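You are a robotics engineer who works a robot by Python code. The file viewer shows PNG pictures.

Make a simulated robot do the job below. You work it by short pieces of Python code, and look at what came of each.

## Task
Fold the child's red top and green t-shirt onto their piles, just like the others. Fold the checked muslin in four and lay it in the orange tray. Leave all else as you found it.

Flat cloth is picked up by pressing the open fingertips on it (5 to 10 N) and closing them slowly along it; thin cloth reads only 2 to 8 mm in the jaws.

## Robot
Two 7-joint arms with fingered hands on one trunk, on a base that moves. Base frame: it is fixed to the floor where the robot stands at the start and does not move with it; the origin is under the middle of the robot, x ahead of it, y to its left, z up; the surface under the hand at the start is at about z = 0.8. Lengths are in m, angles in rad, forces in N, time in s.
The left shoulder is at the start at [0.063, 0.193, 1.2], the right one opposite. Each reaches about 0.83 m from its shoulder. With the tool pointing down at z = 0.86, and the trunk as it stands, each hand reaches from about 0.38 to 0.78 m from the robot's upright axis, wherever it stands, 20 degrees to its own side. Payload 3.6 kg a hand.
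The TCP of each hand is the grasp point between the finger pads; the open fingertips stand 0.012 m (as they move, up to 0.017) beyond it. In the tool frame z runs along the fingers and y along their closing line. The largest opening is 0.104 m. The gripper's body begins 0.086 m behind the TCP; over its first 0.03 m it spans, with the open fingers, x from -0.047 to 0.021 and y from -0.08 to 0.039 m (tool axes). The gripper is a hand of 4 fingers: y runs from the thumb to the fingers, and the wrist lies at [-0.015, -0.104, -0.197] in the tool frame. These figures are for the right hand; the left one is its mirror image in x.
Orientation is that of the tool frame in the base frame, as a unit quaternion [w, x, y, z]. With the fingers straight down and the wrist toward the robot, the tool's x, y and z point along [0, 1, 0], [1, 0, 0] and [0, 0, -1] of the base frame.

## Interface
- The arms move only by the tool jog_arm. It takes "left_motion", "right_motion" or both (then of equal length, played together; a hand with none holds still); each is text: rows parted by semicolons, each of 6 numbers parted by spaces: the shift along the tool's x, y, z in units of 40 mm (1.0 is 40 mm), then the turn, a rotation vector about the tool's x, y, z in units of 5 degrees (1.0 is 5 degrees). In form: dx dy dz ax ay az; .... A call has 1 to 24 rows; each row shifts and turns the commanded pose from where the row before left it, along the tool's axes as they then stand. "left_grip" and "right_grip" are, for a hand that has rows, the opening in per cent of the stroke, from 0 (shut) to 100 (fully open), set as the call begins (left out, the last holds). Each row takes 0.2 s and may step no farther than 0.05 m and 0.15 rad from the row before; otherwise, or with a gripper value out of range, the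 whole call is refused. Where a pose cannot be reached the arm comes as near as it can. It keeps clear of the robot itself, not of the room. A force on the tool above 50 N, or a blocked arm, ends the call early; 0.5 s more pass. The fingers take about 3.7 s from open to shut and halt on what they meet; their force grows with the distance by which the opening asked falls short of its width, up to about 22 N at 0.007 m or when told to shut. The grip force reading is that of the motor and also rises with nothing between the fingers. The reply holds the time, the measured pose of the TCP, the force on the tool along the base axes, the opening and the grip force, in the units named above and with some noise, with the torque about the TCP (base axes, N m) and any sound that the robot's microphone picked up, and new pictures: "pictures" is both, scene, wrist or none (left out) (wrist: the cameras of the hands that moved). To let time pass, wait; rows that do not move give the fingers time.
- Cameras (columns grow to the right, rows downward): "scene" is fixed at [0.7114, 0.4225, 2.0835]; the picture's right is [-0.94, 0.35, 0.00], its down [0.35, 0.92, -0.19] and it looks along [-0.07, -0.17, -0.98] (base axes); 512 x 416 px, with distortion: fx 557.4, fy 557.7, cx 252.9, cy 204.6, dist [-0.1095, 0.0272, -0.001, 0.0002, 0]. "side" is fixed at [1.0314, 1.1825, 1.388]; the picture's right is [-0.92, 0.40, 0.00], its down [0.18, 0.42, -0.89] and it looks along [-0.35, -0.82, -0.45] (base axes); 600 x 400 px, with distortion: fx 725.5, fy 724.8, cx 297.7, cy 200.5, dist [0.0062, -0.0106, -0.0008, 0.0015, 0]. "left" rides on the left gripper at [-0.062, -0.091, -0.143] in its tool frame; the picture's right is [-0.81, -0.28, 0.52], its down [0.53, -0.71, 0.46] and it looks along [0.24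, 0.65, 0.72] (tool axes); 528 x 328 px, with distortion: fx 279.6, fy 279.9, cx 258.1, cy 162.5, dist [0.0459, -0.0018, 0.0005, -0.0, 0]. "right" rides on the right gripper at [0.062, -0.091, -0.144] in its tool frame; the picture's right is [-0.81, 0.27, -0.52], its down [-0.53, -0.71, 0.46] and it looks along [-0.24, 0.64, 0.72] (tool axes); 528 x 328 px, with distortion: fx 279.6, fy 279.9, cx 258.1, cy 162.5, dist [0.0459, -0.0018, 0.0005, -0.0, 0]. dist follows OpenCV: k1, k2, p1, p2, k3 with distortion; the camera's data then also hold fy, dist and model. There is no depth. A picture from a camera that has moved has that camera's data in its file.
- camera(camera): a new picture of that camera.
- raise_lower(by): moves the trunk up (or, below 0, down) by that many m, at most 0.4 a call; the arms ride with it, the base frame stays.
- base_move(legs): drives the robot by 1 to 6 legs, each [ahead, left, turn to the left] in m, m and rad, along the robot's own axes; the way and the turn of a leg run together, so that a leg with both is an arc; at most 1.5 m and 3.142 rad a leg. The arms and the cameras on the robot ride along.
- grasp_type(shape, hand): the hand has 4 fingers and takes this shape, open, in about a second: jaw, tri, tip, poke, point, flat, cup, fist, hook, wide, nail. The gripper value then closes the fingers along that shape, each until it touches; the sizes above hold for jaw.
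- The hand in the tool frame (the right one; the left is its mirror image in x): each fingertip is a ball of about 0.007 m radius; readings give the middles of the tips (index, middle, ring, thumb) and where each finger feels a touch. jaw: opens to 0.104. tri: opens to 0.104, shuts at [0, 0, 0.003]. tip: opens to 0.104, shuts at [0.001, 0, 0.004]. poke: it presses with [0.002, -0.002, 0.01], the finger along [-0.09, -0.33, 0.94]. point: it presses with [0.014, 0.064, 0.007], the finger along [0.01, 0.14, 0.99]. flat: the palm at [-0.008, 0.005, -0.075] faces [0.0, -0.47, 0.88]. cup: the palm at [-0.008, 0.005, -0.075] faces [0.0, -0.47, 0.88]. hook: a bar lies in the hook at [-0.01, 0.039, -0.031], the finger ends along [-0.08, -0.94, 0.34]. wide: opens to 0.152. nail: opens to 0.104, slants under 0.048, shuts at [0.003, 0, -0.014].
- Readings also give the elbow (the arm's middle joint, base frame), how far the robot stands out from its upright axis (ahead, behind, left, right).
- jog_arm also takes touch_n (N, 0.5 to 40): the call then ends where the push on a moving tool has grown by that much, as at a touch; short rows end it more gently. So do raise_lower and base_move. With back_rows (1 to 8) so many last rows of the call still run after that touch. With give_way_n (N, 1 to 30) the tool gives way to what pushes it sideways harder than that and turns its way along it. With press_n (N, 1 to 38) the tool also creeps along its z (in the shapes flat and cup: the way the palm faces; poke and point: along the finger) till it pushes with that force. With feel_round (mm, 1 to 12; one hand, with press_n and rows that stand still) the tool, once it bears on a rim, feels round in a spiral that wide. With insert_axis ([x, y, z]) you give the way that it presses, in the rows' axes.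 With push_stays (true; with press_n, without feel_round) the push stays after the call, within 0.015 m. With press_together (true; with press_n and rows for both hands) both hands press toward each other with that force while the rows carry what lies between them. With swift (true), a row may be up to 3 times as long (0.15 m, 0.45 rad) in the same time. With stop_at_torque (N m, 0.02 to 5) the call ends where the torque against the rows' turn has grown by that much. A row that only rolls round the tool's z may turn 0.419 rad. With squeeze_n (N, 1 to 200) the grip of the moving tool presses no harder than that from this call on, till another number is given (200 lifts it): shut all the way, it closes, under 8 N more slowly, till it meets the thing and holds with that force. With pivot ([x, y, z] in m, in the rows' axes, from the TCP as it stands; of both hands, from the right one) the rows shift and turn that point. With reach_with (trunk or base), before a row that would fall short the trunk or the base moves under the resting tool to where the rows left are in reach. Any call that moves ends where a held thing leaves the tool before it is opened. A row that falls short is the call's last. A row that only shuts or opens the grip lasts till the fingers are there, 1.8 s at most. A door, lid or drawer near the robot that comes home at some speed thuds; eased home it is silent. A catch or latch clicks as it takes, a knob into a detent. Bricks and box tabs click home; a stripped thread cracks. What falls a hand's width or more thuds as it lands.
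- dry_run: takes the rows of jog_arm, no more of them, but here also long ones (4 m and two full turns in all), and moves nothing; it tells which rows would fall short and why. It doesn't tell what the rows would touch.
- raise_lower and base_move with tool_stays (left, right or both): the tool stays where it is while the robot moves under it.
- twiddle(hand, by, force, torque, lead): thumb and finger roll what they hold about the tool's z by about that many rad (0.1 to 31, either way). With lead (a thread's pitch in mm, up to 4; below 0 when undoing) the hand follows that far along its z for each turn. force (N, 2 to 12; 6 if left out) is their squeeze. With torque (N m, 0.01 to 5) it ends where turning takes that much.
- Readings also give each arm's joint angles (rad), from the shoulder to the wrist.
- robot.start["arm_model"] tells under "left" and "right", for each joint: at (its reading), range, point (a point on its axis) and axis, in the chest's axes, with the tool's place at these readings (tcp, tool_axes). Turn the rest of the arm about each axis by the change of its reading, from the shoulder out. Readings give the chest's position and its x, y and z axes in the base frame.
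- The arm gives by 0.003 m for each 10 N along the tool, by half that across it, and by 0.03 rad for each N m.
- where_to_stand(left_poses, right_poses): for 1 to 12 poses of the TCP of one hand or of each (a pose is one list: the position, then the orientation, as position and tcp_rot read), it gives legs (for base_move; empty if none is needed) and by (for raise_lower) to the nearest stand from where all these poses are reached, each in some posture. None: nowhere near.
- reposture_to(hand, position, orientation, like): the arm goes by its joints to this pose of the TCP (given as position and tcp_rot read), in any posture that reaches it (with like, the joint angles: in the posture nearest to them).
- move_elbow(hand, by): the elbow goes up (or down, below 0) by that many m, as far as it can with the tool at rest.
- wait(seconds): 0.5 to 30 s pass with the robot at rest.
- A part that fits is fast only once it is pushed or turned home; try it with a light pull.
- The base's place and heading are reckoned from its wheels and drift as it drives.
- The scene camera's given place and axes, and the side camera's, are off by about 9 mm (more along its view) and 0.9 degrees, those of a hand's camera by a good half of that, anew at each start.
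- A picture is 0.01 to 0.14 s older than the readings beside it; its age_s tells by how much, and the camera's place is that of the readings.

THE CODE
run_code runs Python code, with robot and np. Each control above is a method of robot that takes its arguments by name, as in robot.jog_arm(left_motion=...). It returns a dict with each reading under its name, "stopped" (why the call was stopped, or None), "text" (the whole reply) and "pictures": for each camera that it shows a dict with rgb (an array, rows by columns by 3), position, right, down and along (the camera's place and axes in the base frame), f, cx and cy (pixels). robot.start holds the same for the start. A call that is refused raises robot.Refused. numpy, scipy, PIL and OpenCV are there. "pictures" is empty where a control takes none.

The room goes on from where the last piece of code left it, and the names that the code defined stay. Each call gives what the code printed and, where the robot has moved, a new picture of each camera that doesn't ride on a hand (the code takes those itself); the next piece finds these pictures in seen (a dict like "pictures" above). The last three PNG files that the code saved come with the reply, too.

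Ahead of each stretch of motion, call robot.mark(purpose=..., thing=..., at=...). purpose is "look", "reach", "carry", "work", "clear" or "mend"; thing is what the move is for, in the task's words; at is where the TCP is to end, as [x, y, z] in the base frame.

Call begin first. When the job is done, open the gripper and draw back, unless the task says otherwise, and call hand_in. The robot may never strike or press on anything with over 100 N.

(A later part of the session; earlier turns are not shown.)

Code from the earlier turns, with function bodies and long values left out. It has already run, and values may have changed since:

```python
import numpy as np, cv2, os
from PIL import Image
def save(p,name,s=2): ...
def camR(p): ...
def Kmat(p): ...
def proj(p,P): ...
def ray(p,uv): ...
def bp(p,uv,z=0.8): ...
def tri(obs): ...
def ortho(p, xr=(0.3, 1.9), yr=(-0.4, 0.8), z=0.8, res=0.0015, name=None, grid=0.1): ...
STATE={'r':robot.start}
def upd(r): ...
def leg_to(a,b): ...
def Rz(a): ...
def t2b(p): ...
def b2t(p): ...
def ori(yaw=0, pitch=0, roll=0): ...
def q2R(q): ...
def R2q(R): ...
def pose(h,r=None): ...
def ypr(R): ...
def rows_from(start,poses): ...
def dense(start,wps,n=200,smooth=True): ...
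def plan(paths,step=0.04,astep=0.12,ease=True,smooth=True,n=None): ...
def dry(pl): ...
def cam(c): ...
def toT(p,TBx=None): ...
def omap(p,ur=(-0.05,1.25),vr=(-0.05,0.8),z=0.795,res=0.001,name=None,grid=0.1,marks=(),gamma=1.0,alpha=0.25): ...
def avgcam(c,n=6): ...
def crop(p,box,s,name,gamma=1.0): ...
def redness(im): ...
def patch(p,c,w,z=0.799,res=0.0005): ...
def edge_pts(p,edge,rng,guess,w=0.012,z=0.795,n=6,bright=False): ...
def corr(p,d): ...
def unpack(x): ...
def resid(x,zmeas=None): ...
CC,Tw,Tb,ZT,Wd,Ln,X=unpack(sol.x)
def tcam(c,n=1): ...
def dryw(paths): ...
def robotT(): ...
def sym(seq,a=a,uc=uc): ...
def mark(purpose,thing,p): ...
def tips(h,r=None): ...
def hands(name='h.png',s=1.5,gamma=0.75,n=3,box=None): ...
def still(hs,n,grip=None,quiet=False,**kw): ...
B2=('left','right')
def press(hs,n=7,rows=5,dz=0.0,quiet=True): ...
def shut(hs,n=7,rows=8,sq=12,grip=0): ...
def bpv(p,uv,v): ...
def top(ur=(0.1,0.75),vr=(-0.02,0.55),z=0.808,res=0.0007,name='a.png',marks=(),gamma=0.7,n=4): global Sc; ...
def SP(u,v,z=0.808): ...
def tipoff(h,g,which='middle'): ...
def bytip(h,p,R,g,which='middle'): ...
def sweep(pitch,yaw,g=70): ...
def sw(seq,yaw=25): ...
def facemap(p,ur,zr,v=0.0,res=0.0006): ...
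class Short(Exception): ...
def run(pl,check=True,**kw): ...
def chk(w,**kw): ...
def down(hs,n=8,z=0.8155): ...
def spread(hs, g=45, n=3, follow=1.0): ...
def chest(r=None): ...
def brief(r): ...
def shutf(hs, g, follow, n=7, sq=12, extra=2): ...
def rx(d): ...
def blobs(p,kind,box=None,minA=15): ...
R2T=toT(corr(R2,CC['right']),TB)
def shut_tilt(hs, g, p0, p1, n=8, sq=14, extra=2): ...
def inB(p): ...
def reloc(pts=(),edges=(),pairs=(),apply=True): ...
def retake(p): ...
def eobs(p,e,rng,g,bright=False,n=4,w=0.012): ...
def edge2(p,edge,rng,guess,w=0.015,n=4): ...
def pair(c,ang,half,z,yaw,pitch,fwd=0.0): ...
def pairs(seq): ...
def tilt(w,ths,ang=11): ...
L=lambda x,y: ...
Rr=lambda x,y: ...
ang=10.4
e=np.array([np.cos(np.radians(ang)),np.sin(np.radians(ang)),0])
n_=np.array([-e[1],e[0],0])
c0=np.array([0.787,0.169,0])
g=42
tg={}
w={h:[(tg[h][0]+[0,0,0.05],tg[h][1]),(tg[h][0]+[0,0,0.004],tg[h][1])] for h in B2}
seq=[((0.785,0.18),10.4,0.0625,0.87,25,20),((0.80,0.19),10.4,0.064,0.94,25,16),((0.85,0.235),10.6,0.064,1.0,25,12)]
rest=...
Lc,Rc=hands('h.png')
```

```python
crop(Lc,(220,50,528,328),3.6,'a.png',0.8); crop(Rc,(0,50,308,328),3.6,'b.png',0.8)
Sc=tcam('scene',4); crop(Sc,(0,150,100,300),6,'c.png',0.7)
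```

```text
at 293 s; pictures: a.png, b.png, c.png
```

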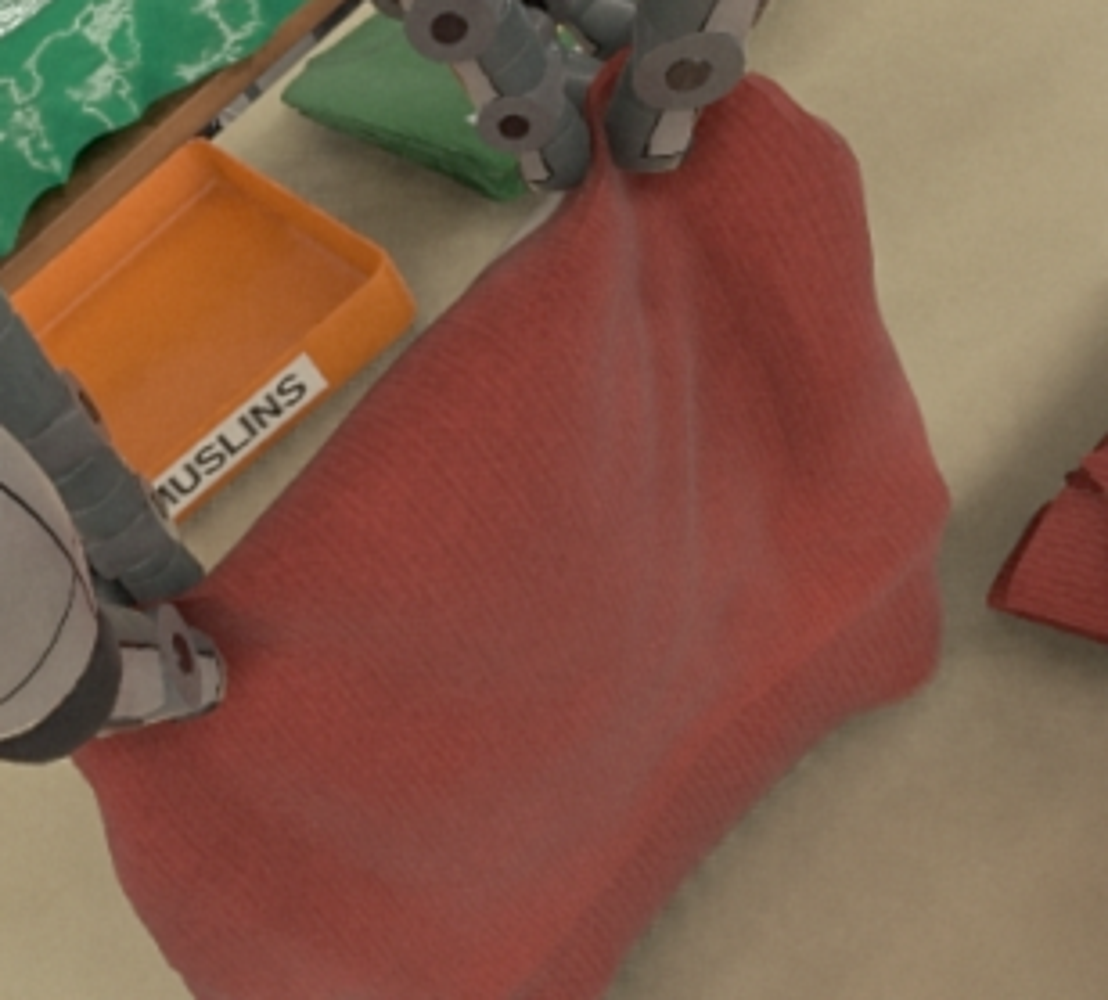

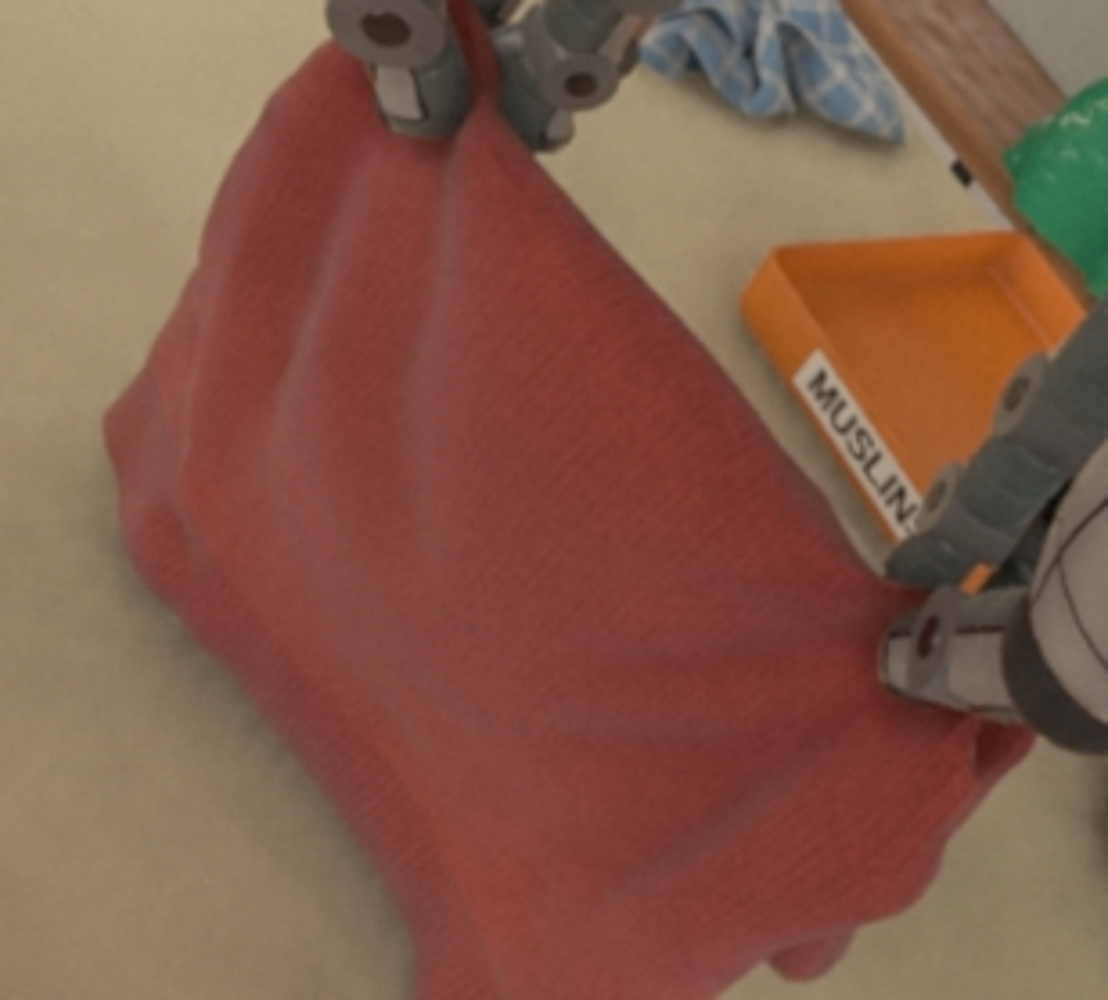

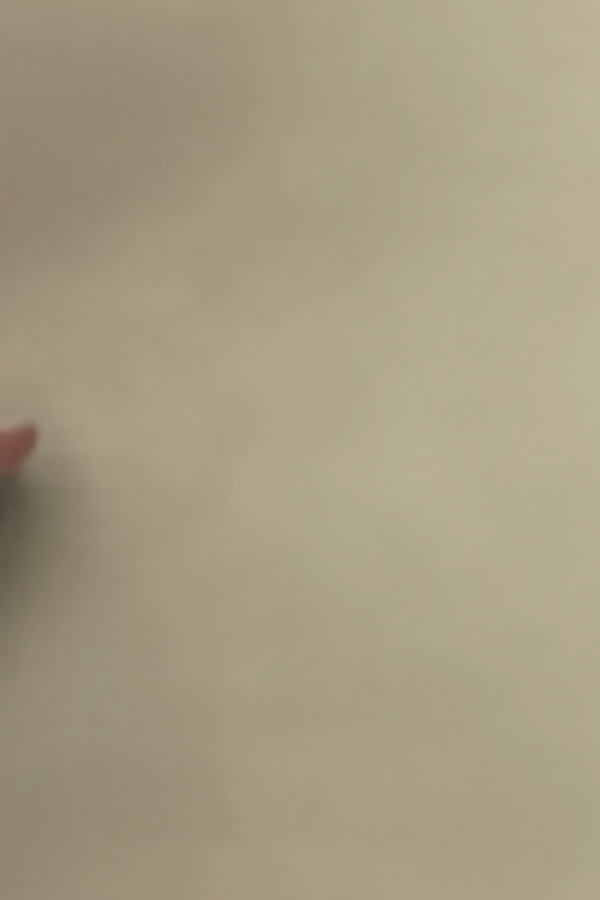

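```python
L=lambda x,y:(Lc,np.array([220+x/3.6,50+y/3.6])); Rr=lambda x,y:(Rc,np.array([0+x/3.6,50+y/3.6]))
for z in (0.80,0.82,0.84,0.86):
    print(z,'L',[np.round(bp(*L(*q),z)[:2],3).tolist() for q in [(948,500),(935,670),(840,720),(700,860),(612,990)]])
    print(z,'R',[np.round(bp(*Rr(*q),z)[:2],3).tolist() for q in [(105,430),(130,560),(250,700),(370,850),(415,950)]])
print('scene tip',[bp(Sc,np.array([36/6,150+428/6]),z) for z in (0.8,0.83,0.86,0.9)])
print(Lc['position'],Rc['position'])
a=omap(Lc,ur=(0.65,1.05),vr=(0.1,0.4),z=0.81,res=0.0006,grid=0.05,gamma=0.7,alpha=0.15)
b=omap(Rc,ur=(0.65,1.05),vr=(0.1,0.4),z=0.81,res=0.0006,grid=0.05,gamma=0.7,alpha=0.15)
Image.fromarray(np.concatenate([a,b],1)).save('c.png')
```

```text
0.8 L [[0.965, 0.241], [0.92, 0.209], [0.893, 0.214], [0.838, 0.21], [0.797, 0.2]]
0.8 R [[0.721, 0.203], [0.764, 0.195], [0.816, 0.206], [0.868, 0.216], [0.897, 0.216]]
0.82 L [[0.955, 0.231], [0.913, 0.202], [0.888, 0.207], [0.837, 0.202], [0.798, 0.193]]
0.82 R [[0.734, 0.197], [0.775, 0.19], [0.823, 0.2], [0.872, 0.209], [0.899, 0.209]]
0.84 L [[0.946, 0.222], [0.907, 0.195], [0.883, 0.199], [0.835, 0.195], [0.799, 0.186]]
0.84 R [[0.747, 0.192], [0.785, 0.185], [0.83, 0.194], [0.876, 0.203], [0.901, 0.203]]
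0.86 L [[0.937, 0.213], [0.9, 0.188], [0.879, 0.191], [0.834, 0.188], [0.8, 0.18]]
0.86 R [[0.76, 0.186], [0.796, 0.18], [0.837, 0.189], [0.879, 0.197], [0.903, 0.196]]
scene tip [array([0.7288, 0.1953, 0.8   ]), array([0.7189, 0.2057, 0.83  ]), array([0.7089, 0.216 , 0.86  ]), array([0.6957, 0.2298, 0.9   ])]
[0.8146 0.091  1.1254] [0.9289 0.1138 1.1166]
at 293 s; pictures: c.png
```

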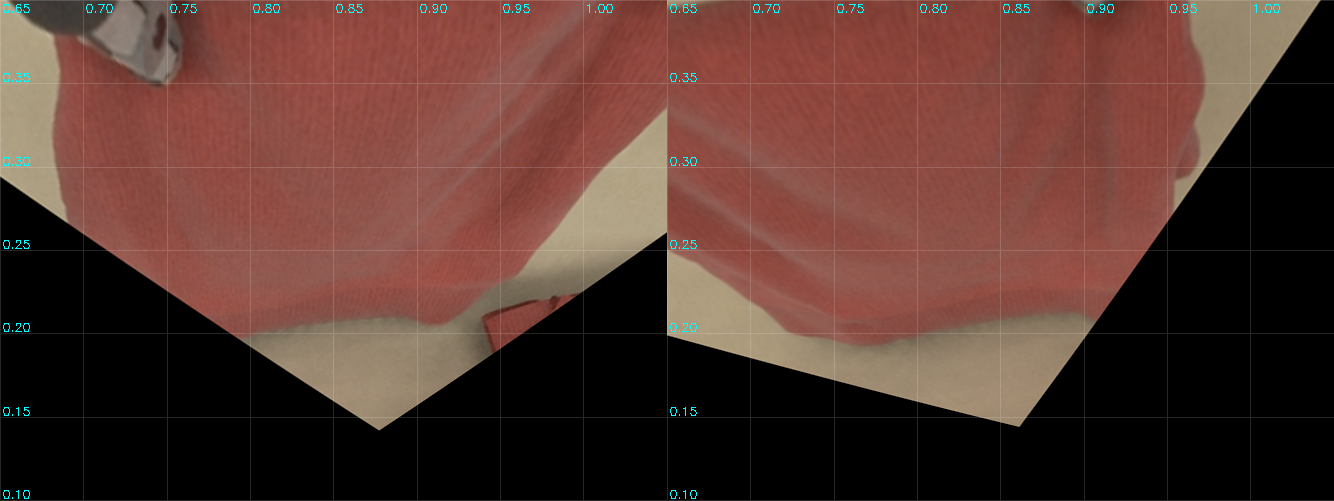

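```python
rest=[((0.92,0.29),11,0.064,1.015,25,12),((0.995,0.30),11,0.064,1.015,25,12),((1.017,0.215),11,0.064,1.005,25,13),((1.033,0.135),11,0.064,0.975,25,15),((1.043,0.095),11,0.064,0.93,25,18),((1.047,0.08),11,0.0635,0.89,25,20)]
print(chk(pairs(rest)))
run(plan(pairs(rest),step=0.022))
Lc,Rc=hands('h.png')
```

```text
every row is in reach
t=297.7 stopped=None
  left: p=[0.9841 0.067  0.8894] ypr=[-13.8  19.9  -0.1] F=[-0.   0.3 -0.5] open=0.0 grip=14.3
  right: p=[1.1098 0.0918 0.8903] ypr=[35.9 19.5  0.1] F=[ 0.1  0.7 -0.2] open=0.0 grip=14.4 
  left joints allow a turn about the tool's z of: [5.236, -1.047] | right joints allow a turn about the tool's z of: [0.0, -0.175]
  elbows [ 0.668 -0.086  0.914] [ 1.447 -0.198  1.11 ] trunk [-0.402, 0.134]
at 298 s; pictures: scene, side, h.png
```

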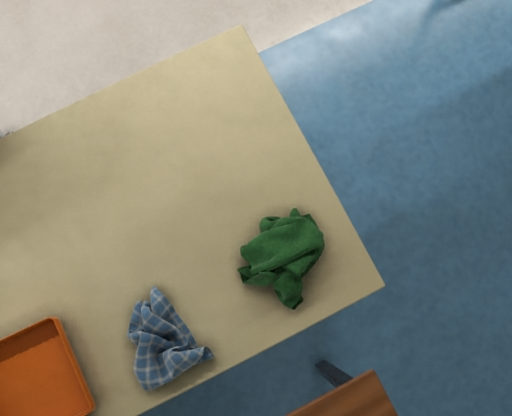

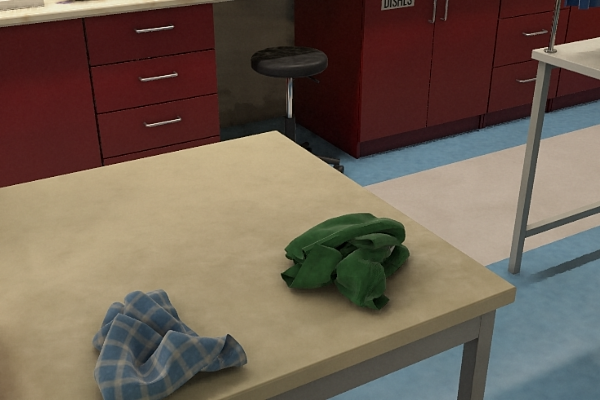

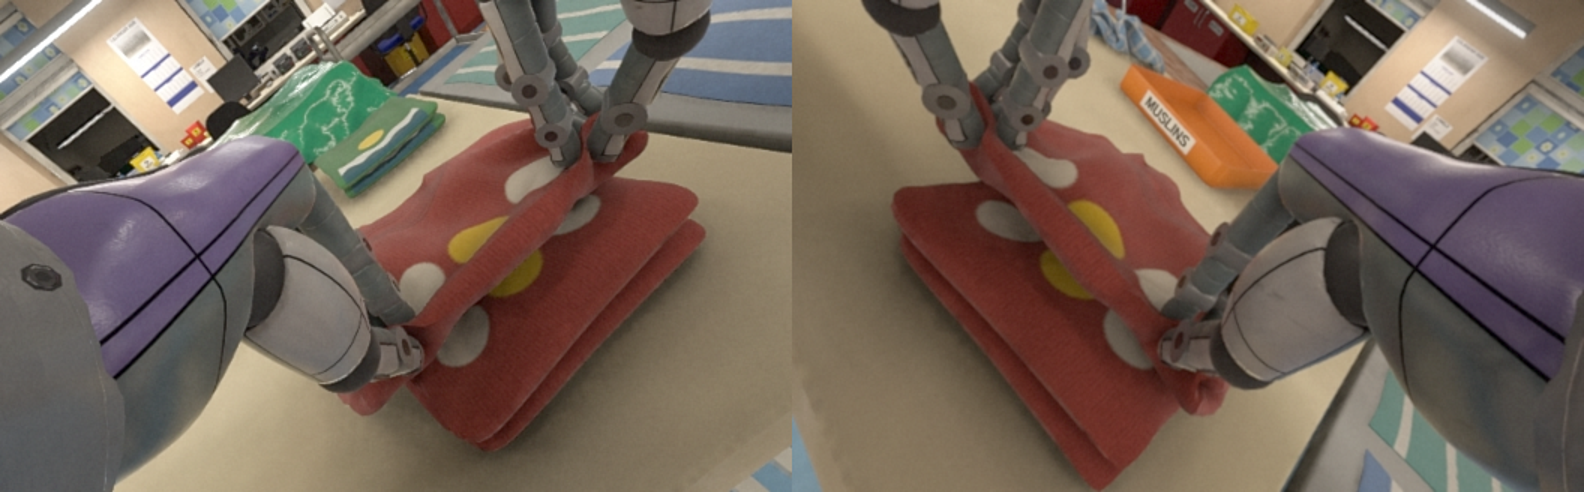

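```python
print(blobs(Lc,'yellow'),blobs(Rc,'yellow'))
a=omap(Lc,ur=(0.88,1.2),vr=(0.0,0.32),z=0.85,res=0.0005,grid=0.05,gamma=0.7,alpha=0.15)
b=omap(Rc,ur=(0.88,1.2),vr=(0.0,0.32),z=0.85,res=0.0005,grid=0.05,gamma=0.7,alpha=0.15)
Image.fromarray(np.concatenate([a,b],1)).save('c.png')
crop(Lc,(200,50,500,320),3.6,'a.png',0.7); crop(Rc,(40,50,340,328),3.6,'b.png',0.7)
```

```text
[(array([247.1,  92.6]), 28), (array([ 95. , 105.1]), 111), (array([314.8, 159.3]), 525)] [(array([301.6,  13.3]), 175), (array([329. ,  40.3]), 26), (array([362.1,  53.9]), 91), (array([205. , 150.2]), 590)]
at 298 s; pictures: c.png, a.png, b.png
```

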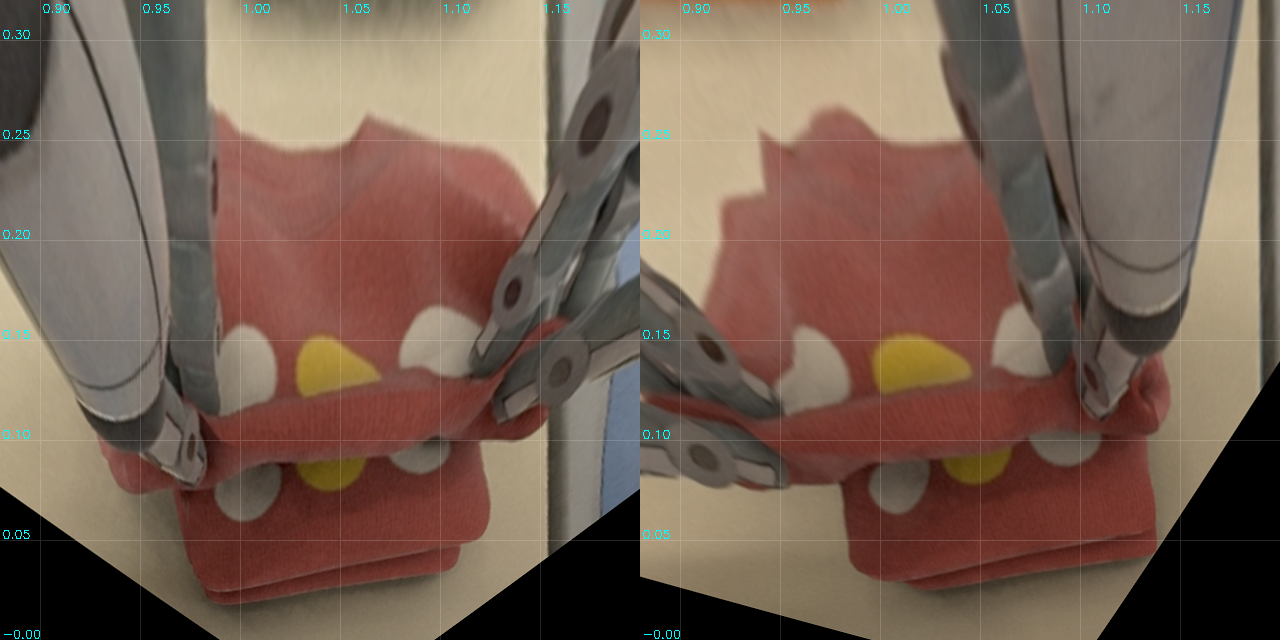

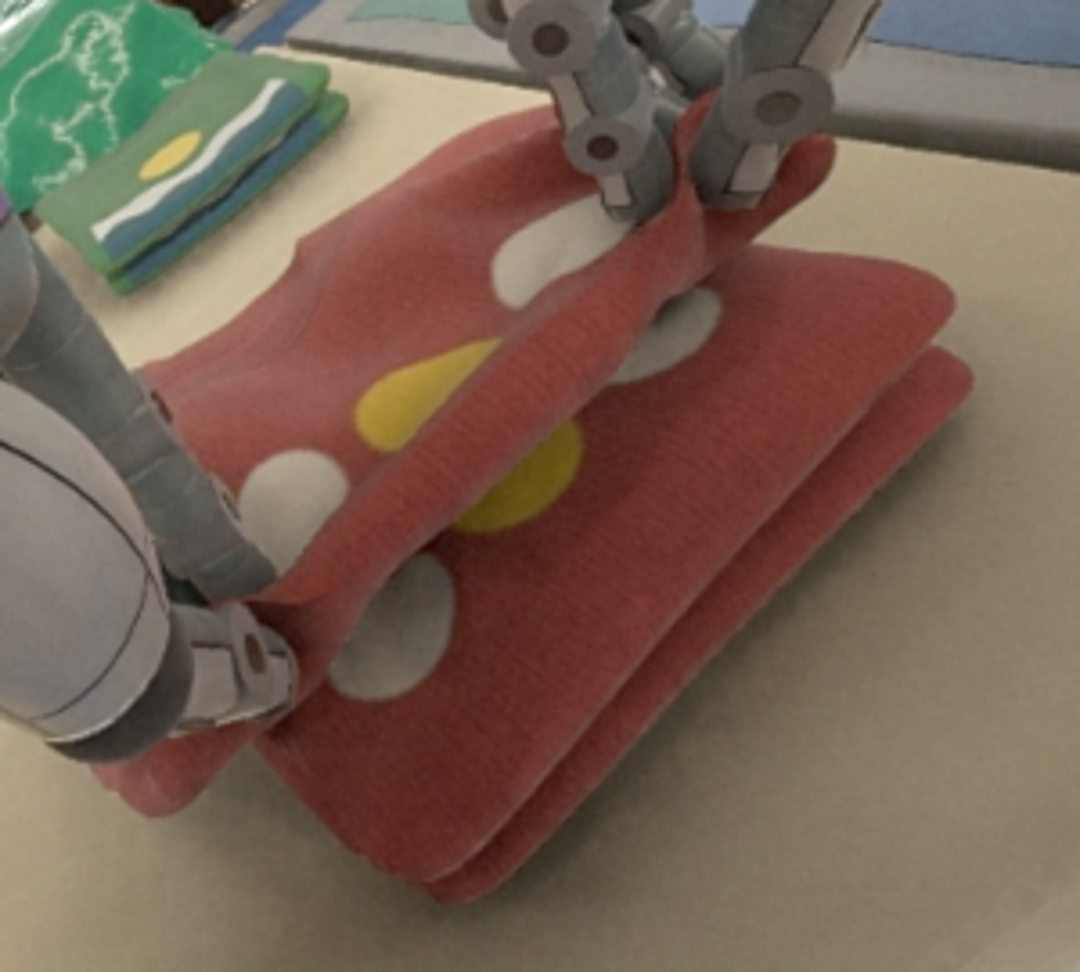

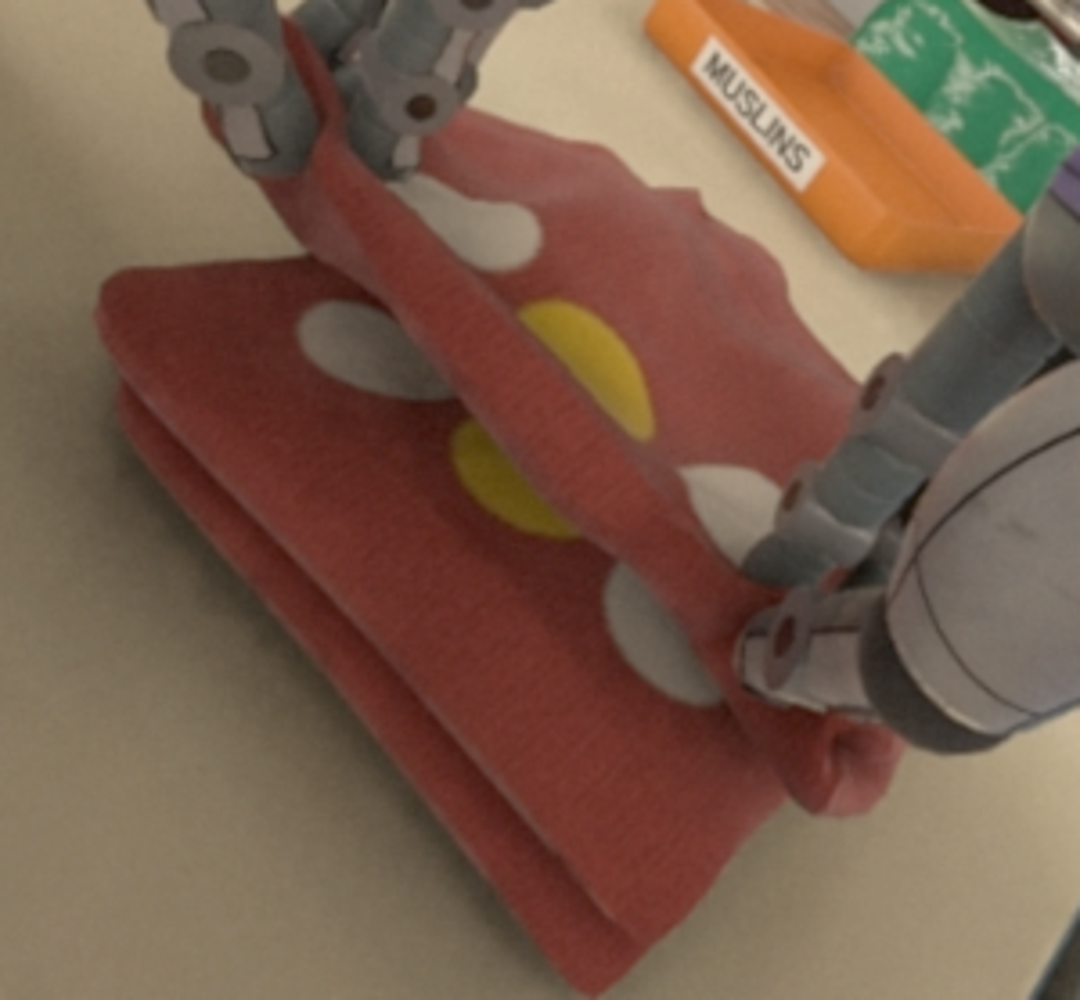

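```python
for yaw,pitch in ((25,20),(32,20),(38,20),(32,14),(25,12)):
    print(yaw,pitch,chk(pairs([((1.052,0.058),11,0.0635,0.876,yaw,pitch)])))
print(STATE['r']['right_joints'] if 'right_joints' in STATE['r'] else [k for k in STATE['r']])
print(chest())
```

```text
25 20 every row is in reach
32 20 every row is in reach
38 20 every row is in reach
32 14 every row is in reach
25 12 every row is in reach
['stopped', 'text', 'time', 'left_position', 'left_tcp_rot', 'left_contact_force', 'left_ft_torque', 'left_opening', 'left_grip_force', 'left_shape', 'left_fingertips', 'left_joint angles', 'left_elbow', 'right_position', 'right_tcp_rot', 'right_contact_force', 'right_ft_torque', 'right_opening', 'right_grip_force', 'right_shape', 'right_fingertips', 'right_joint angles', 'right_elbow', 'trunk travel left (down, up)', 'robot x, y, heading', 'stands out', 'chest position', 'chest axes', 'pictures', 'arm_model', 'cut short', "right joints allow a turn about the tool's z of", "left joints allow a turn about the tool's z of", 'left_mean force', 'left_still pressing with', 'right_mean force', 'right_still pressing with', 'right hand out of reach, approached as far as the arm can', 'left hand out of reach, approached as far as the arm can', 'right_touch', 'stopped in row 3 (left hand)', 'left_touch']
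(array([ 0.9485, -0.2558,  1.1788]), np.float64(28.040787946244112), {'left': array([ 0.7554, -0.2456,  1.1694]), 'right': array([ 1.1403, -0.2307,  1.1694])})
at 298 s; pictures: scene, side
```

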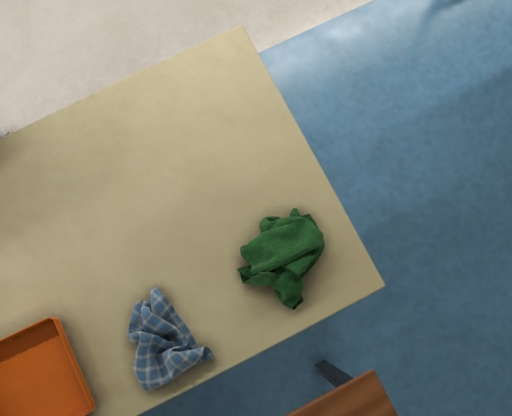

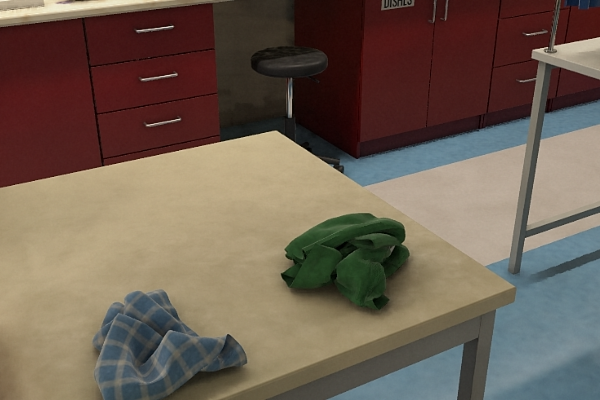

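```python
run(plan(pairs([((1.052,0.058),11,0.0635,0.877,27,20)]),step=0.01))
Lc,Rc=hands('h.png')
a=omap(Lc,ur=(0.88,1.2),vr=(0.0,0.32),z=0.85,res=0.0005,grid=0.05,gamma=0.7,alpha=0.15)
b=omap(Rc,ur=(0.88,1.2),vr=(0.0,0.32),z=0.85,res=0.0005,grid=0.05,gamma=0.7,alpha=0.15)
Image.fromarray(np.concatenate([a,b],1)).save('c.png')
```

```text
t=299.1 stopped=None
  left: p=[0.9898 0.0464 0.877 ] ypr=[-16.2  19.9  -0. ] F=[-0.3  0.3  0. ] open=0.0 grip=14.4
  right: p=[1.1138 0.0702 0.8772] ypr=[38.5 20.1 -0.1] F=[0.4 0.9 0.5] open=0.0 grip=13.6 
  left joints allow a turn about the tool's z of: [5.236, -1.047] | right joints allow a turn about the tool's z of: [0.0, -0.175]
  elbows [ 0.666 -0.098  0.908] [ 1.45  -0.2    1.137] trunk [-0.402, 0.134]
at 299 s; pictures: scene, side, h.png, c.png
```

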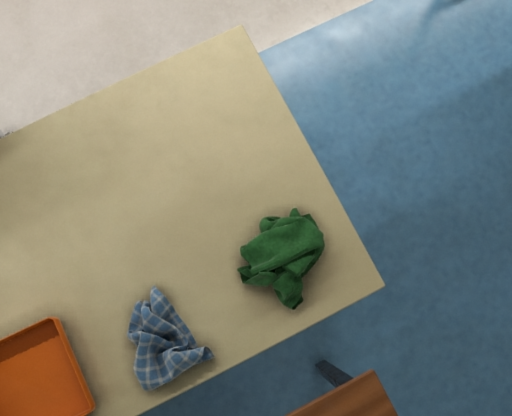

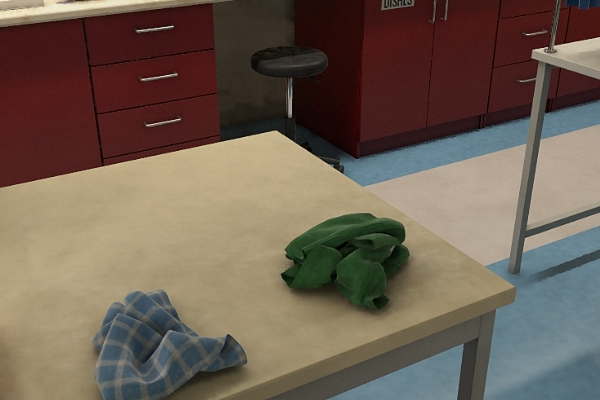

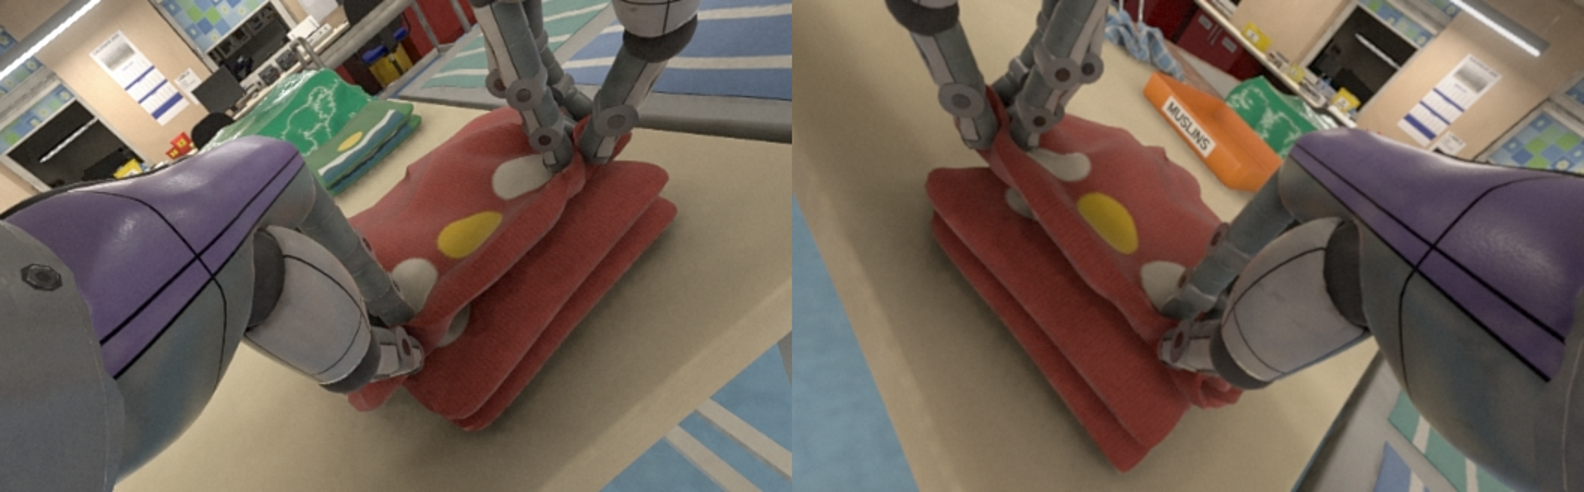

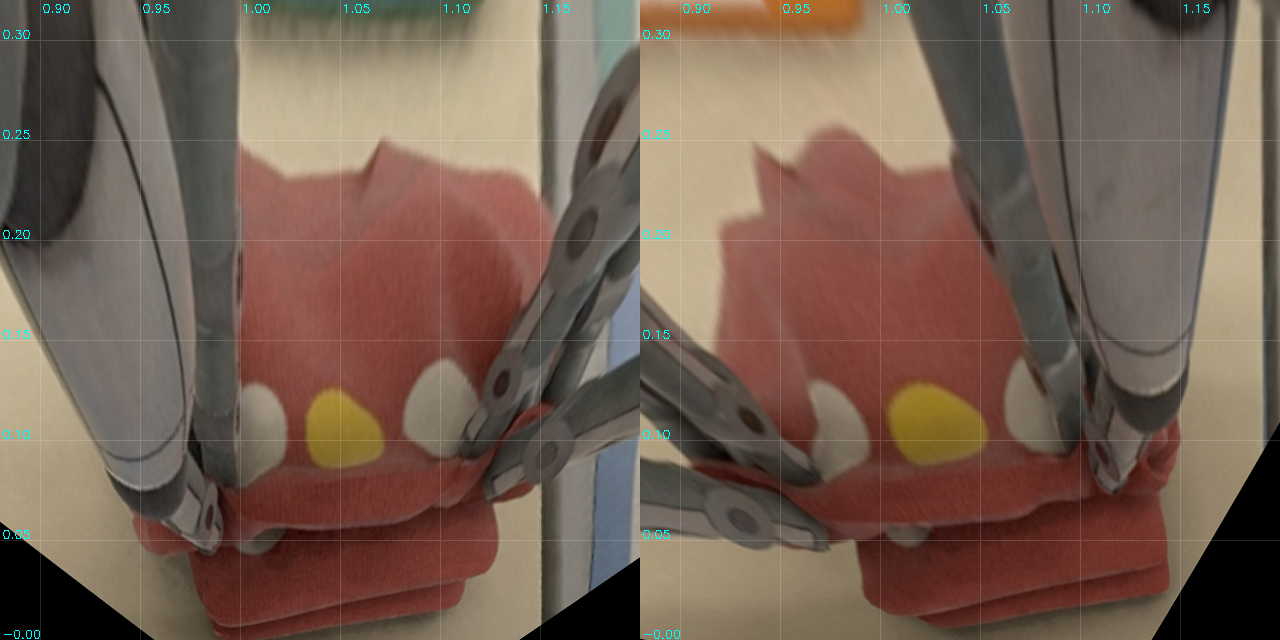

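```python
pl={}
for h in B2:
    p,R=pose(h); y=R.apply([0,1,0]); y[2]=0; y/=np.linalg.norm(y)
    pl[h]=[(p-y*0.010*i/6+np.array([0,0,0.003*i/6]),R) for i in range(1,7)]
print(dry(pl)[:300])
w={'left':[((0.982,0.04,0.92),ori(-18,18)),((0.965,0.07,0.97),ori(-25,8))],'right':[((1.123,0.07,0.92),ori(42,18)),((1.13,0.11,0.97),ori(47,8))]}
print(chk(w))
mark('clear','red top',(0.965,0.07,0.97))
run(pl,grip={'left':32,'right':32})
run(plan(w,step=0.025))
Lc,Rc=hands('h.png')
a=omap(Lc,ur=(0.88,1.2),vr=(-0.03,0.29),z=0.86,res=0.0005,grid=0.05,gamma=0.7,alpha=0.15)
b=omap(Rc,ur=(0.88,1.2),vr=(-0.03,0.29),z=0.86,res=0.0005,grid=0.05,gamma=0.7,alpha=0.15)
Image.fromarray(np.concatenate([a,b],1)).save('c.png')
```

```text
every row is in reach
left fingertips at the last pose, as now bent (base frame): [[1.437, -0.014, 0.877], [1.423, -0.012, 0.877], [1.407, -0.016, 0.879], [1.433, -0.029, 0.872]]
right fingertips at the last pose, as now bent (base frame): [[1.551, 0.035, 0.876], [1.563, 0.047, 0.876], [1.577, 0.056
left hand would fall short: row 2, 3 (row 2: joint 4 at its end (1 is at the shoulder); short by 0.025 m and 0.052 rad; another posture of the arm reaches the last pose;  | right hand would fall short: row 2 (row 2: joint 4 at its end (1 is at the shoulder); short by 0.037 m and 0.07 rad; another posture of the arm reaches the last pose; wit
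t=301.0 stopped=None
  left: p=[0.9868 0.0366 0.8796] ypr=[-16.2  19.9  -0. ] F=[ 0.   0.  -0.3] open=0.034 grip=0.0
  right: p=[1.121  0.0638 0.879 ] ypr=[38.3 20.5  0.2] F=[ 0.3  0.1 -0.4] open=0.0335 grip=0.1 
  left joints allow a turn about the tool's z of: [5.236, -1.047] | right joints allow a turn about the tool's z of: [0.0, -4.014]
  elbows [ 0.666 -0.103  0.905] [ 1.451 -0.191  1.169] trunk [-0.402, 0.134]
Traceback (most recent call last):
  File "code100", line 10, in <module>
    run(plan(w,step=0.025))
    ~~~^^^^^^^^^^^^^^^^^^^^
  File "code32", line 7, in run
    if 'fall short' in t: raise Short('\n'.join(l for l in t.split('\n') if 'fingertips at' not in l))
                          ^^^^^^^^^^^^^^^^^^^^^^^^^^^^^^^^^^^^^^^^^^^^^^^^^^^^^^^^^^^^^^^^^^^^^^^^^^^^
Short: left hand would fall short: row 2, 3, 4, 5 (row 2: joint 4 at its end (1 is at the shoulder); short by 0.009 m and 0.017 rad; another posture of the arm reaches the last pose; with reach_with the robot looks for a place from which the rows are in reach)
right hand would fall short: row 1, 2 (row 1: joint 4 at its end (1 is at the shoulder); short by 0.011 m and 0.017 rad; another posture of the arm reaches the last pose; with reach_with the robot looks for a place from which the rows are in reach)
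at 301 s; pictures: scene, side
```

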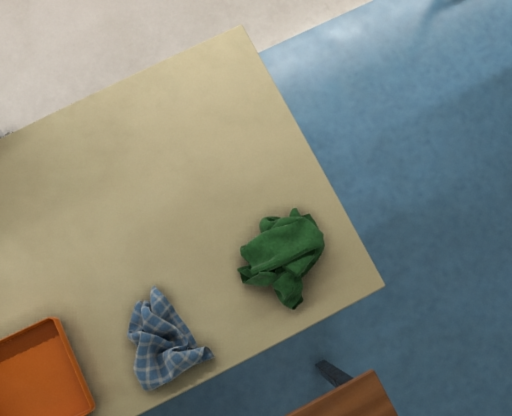

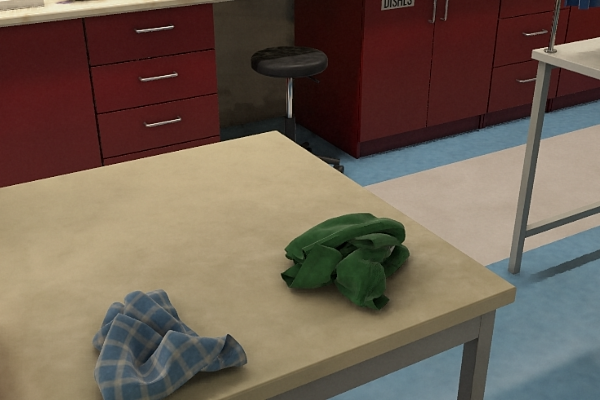

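```python
mark('clear','red top',(0.987,0.037,0.96))
r=upd(robot.raise_lower(by=0.08)); brief(r); print(chest())
Lc,Rc=hands('h.png')
a=omap(Lc,ur=(0.88,1.2),vr=(-0.03,0.29),z=0.86,res=0.0005,grid=0.05,gamma=0.7,alpha=0.15)
b=omap(Rc,ur=(0.88,1.2),vr=(-0.03,0.29),z=0.86,res=0.0005,grid=0.05,gamma=0.7,alpha=0.15)
Image.fromarray(np.concatenate([a,b],1)).save('c.png')
```

```text
t=302.6 stopped=None
  left: p=[0.9868 0.0364 0.9579] ypr=[-16.2  19.7   0.3] F=[ 0.4 -0.1  0. ] open=0.034 grip=0.0
  right: p=[1.121 0.062 0.958] ypr=[38.  20.3 -0.1] F=[-0.1  0.2  0.1] open=0.0335 grip=0.0
  elbows [ 0.734 -0.26   0.946] [ 1.449 -0.225  1.21 ] trunk [-0.482, 0.054]
(array([ 0.9498, -0.2843,  1.2643]), np.float64(18.421193432175745), {'left': array([ 0.7566, -0.2728,  1.258 ]), 'right': array([ 1.1415, -0.2579,  1.2579])})
at 303 s; pictures: scene, side, h.png, c.png
```

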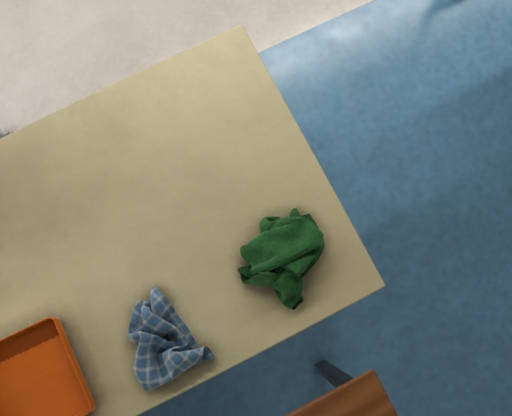

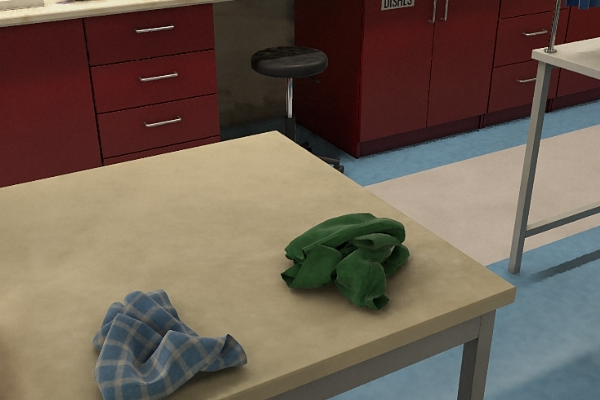

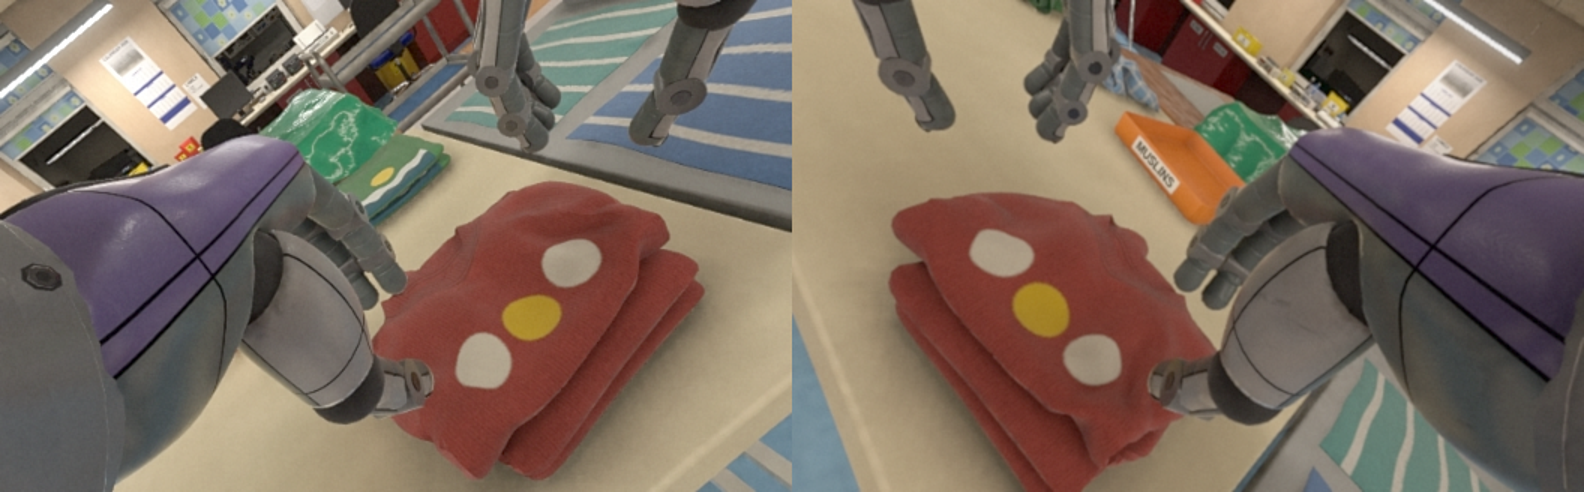

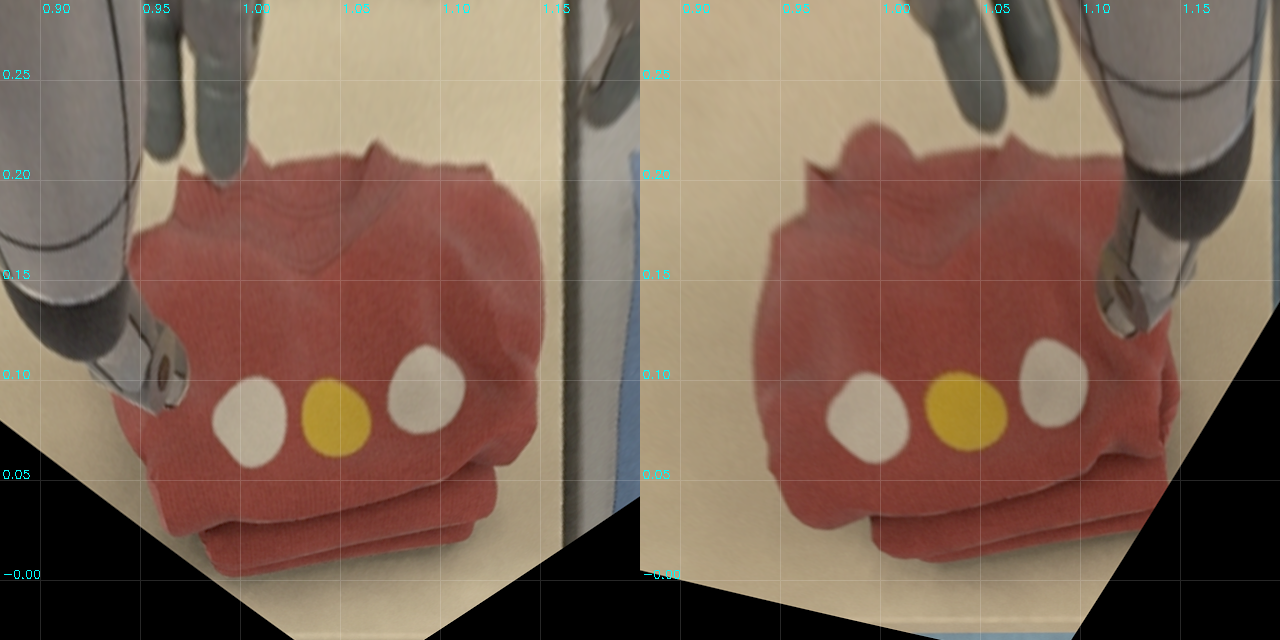

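```python
crop(Lc,(230,100,490,328),4,'a.png',0.7); crop(Rc,(40,100,300,328),4,'b.png',0.7)
crop(R2T,(100,150,280,310),5,'c.png',0.7)
e1=edge2(Lc,'F',(1.08,1.16),0.0,n=3); e2=edge2(Rc,'F',(0.85,1.0),0.0,n=3); e3=edge2(Lc,'R',(0.08,0.3),Ln,n=4); e4=edge2(R2T,'R',(0.15,0.6),Ln,n=4)
print(R2T['position'])
```

```text
F [-0.013, -0.0045, -0.015]
F [-0.015, 0.0025, -0.0135]
R [1.2048, 1.2053, 1.2053, 1.2053]
R [1.2063, 1.2063, 1.2068, 1.2068]
[0.8694 0.0297 1.2431]
at 303 s; pictures: a.png, b.png, c.png
```

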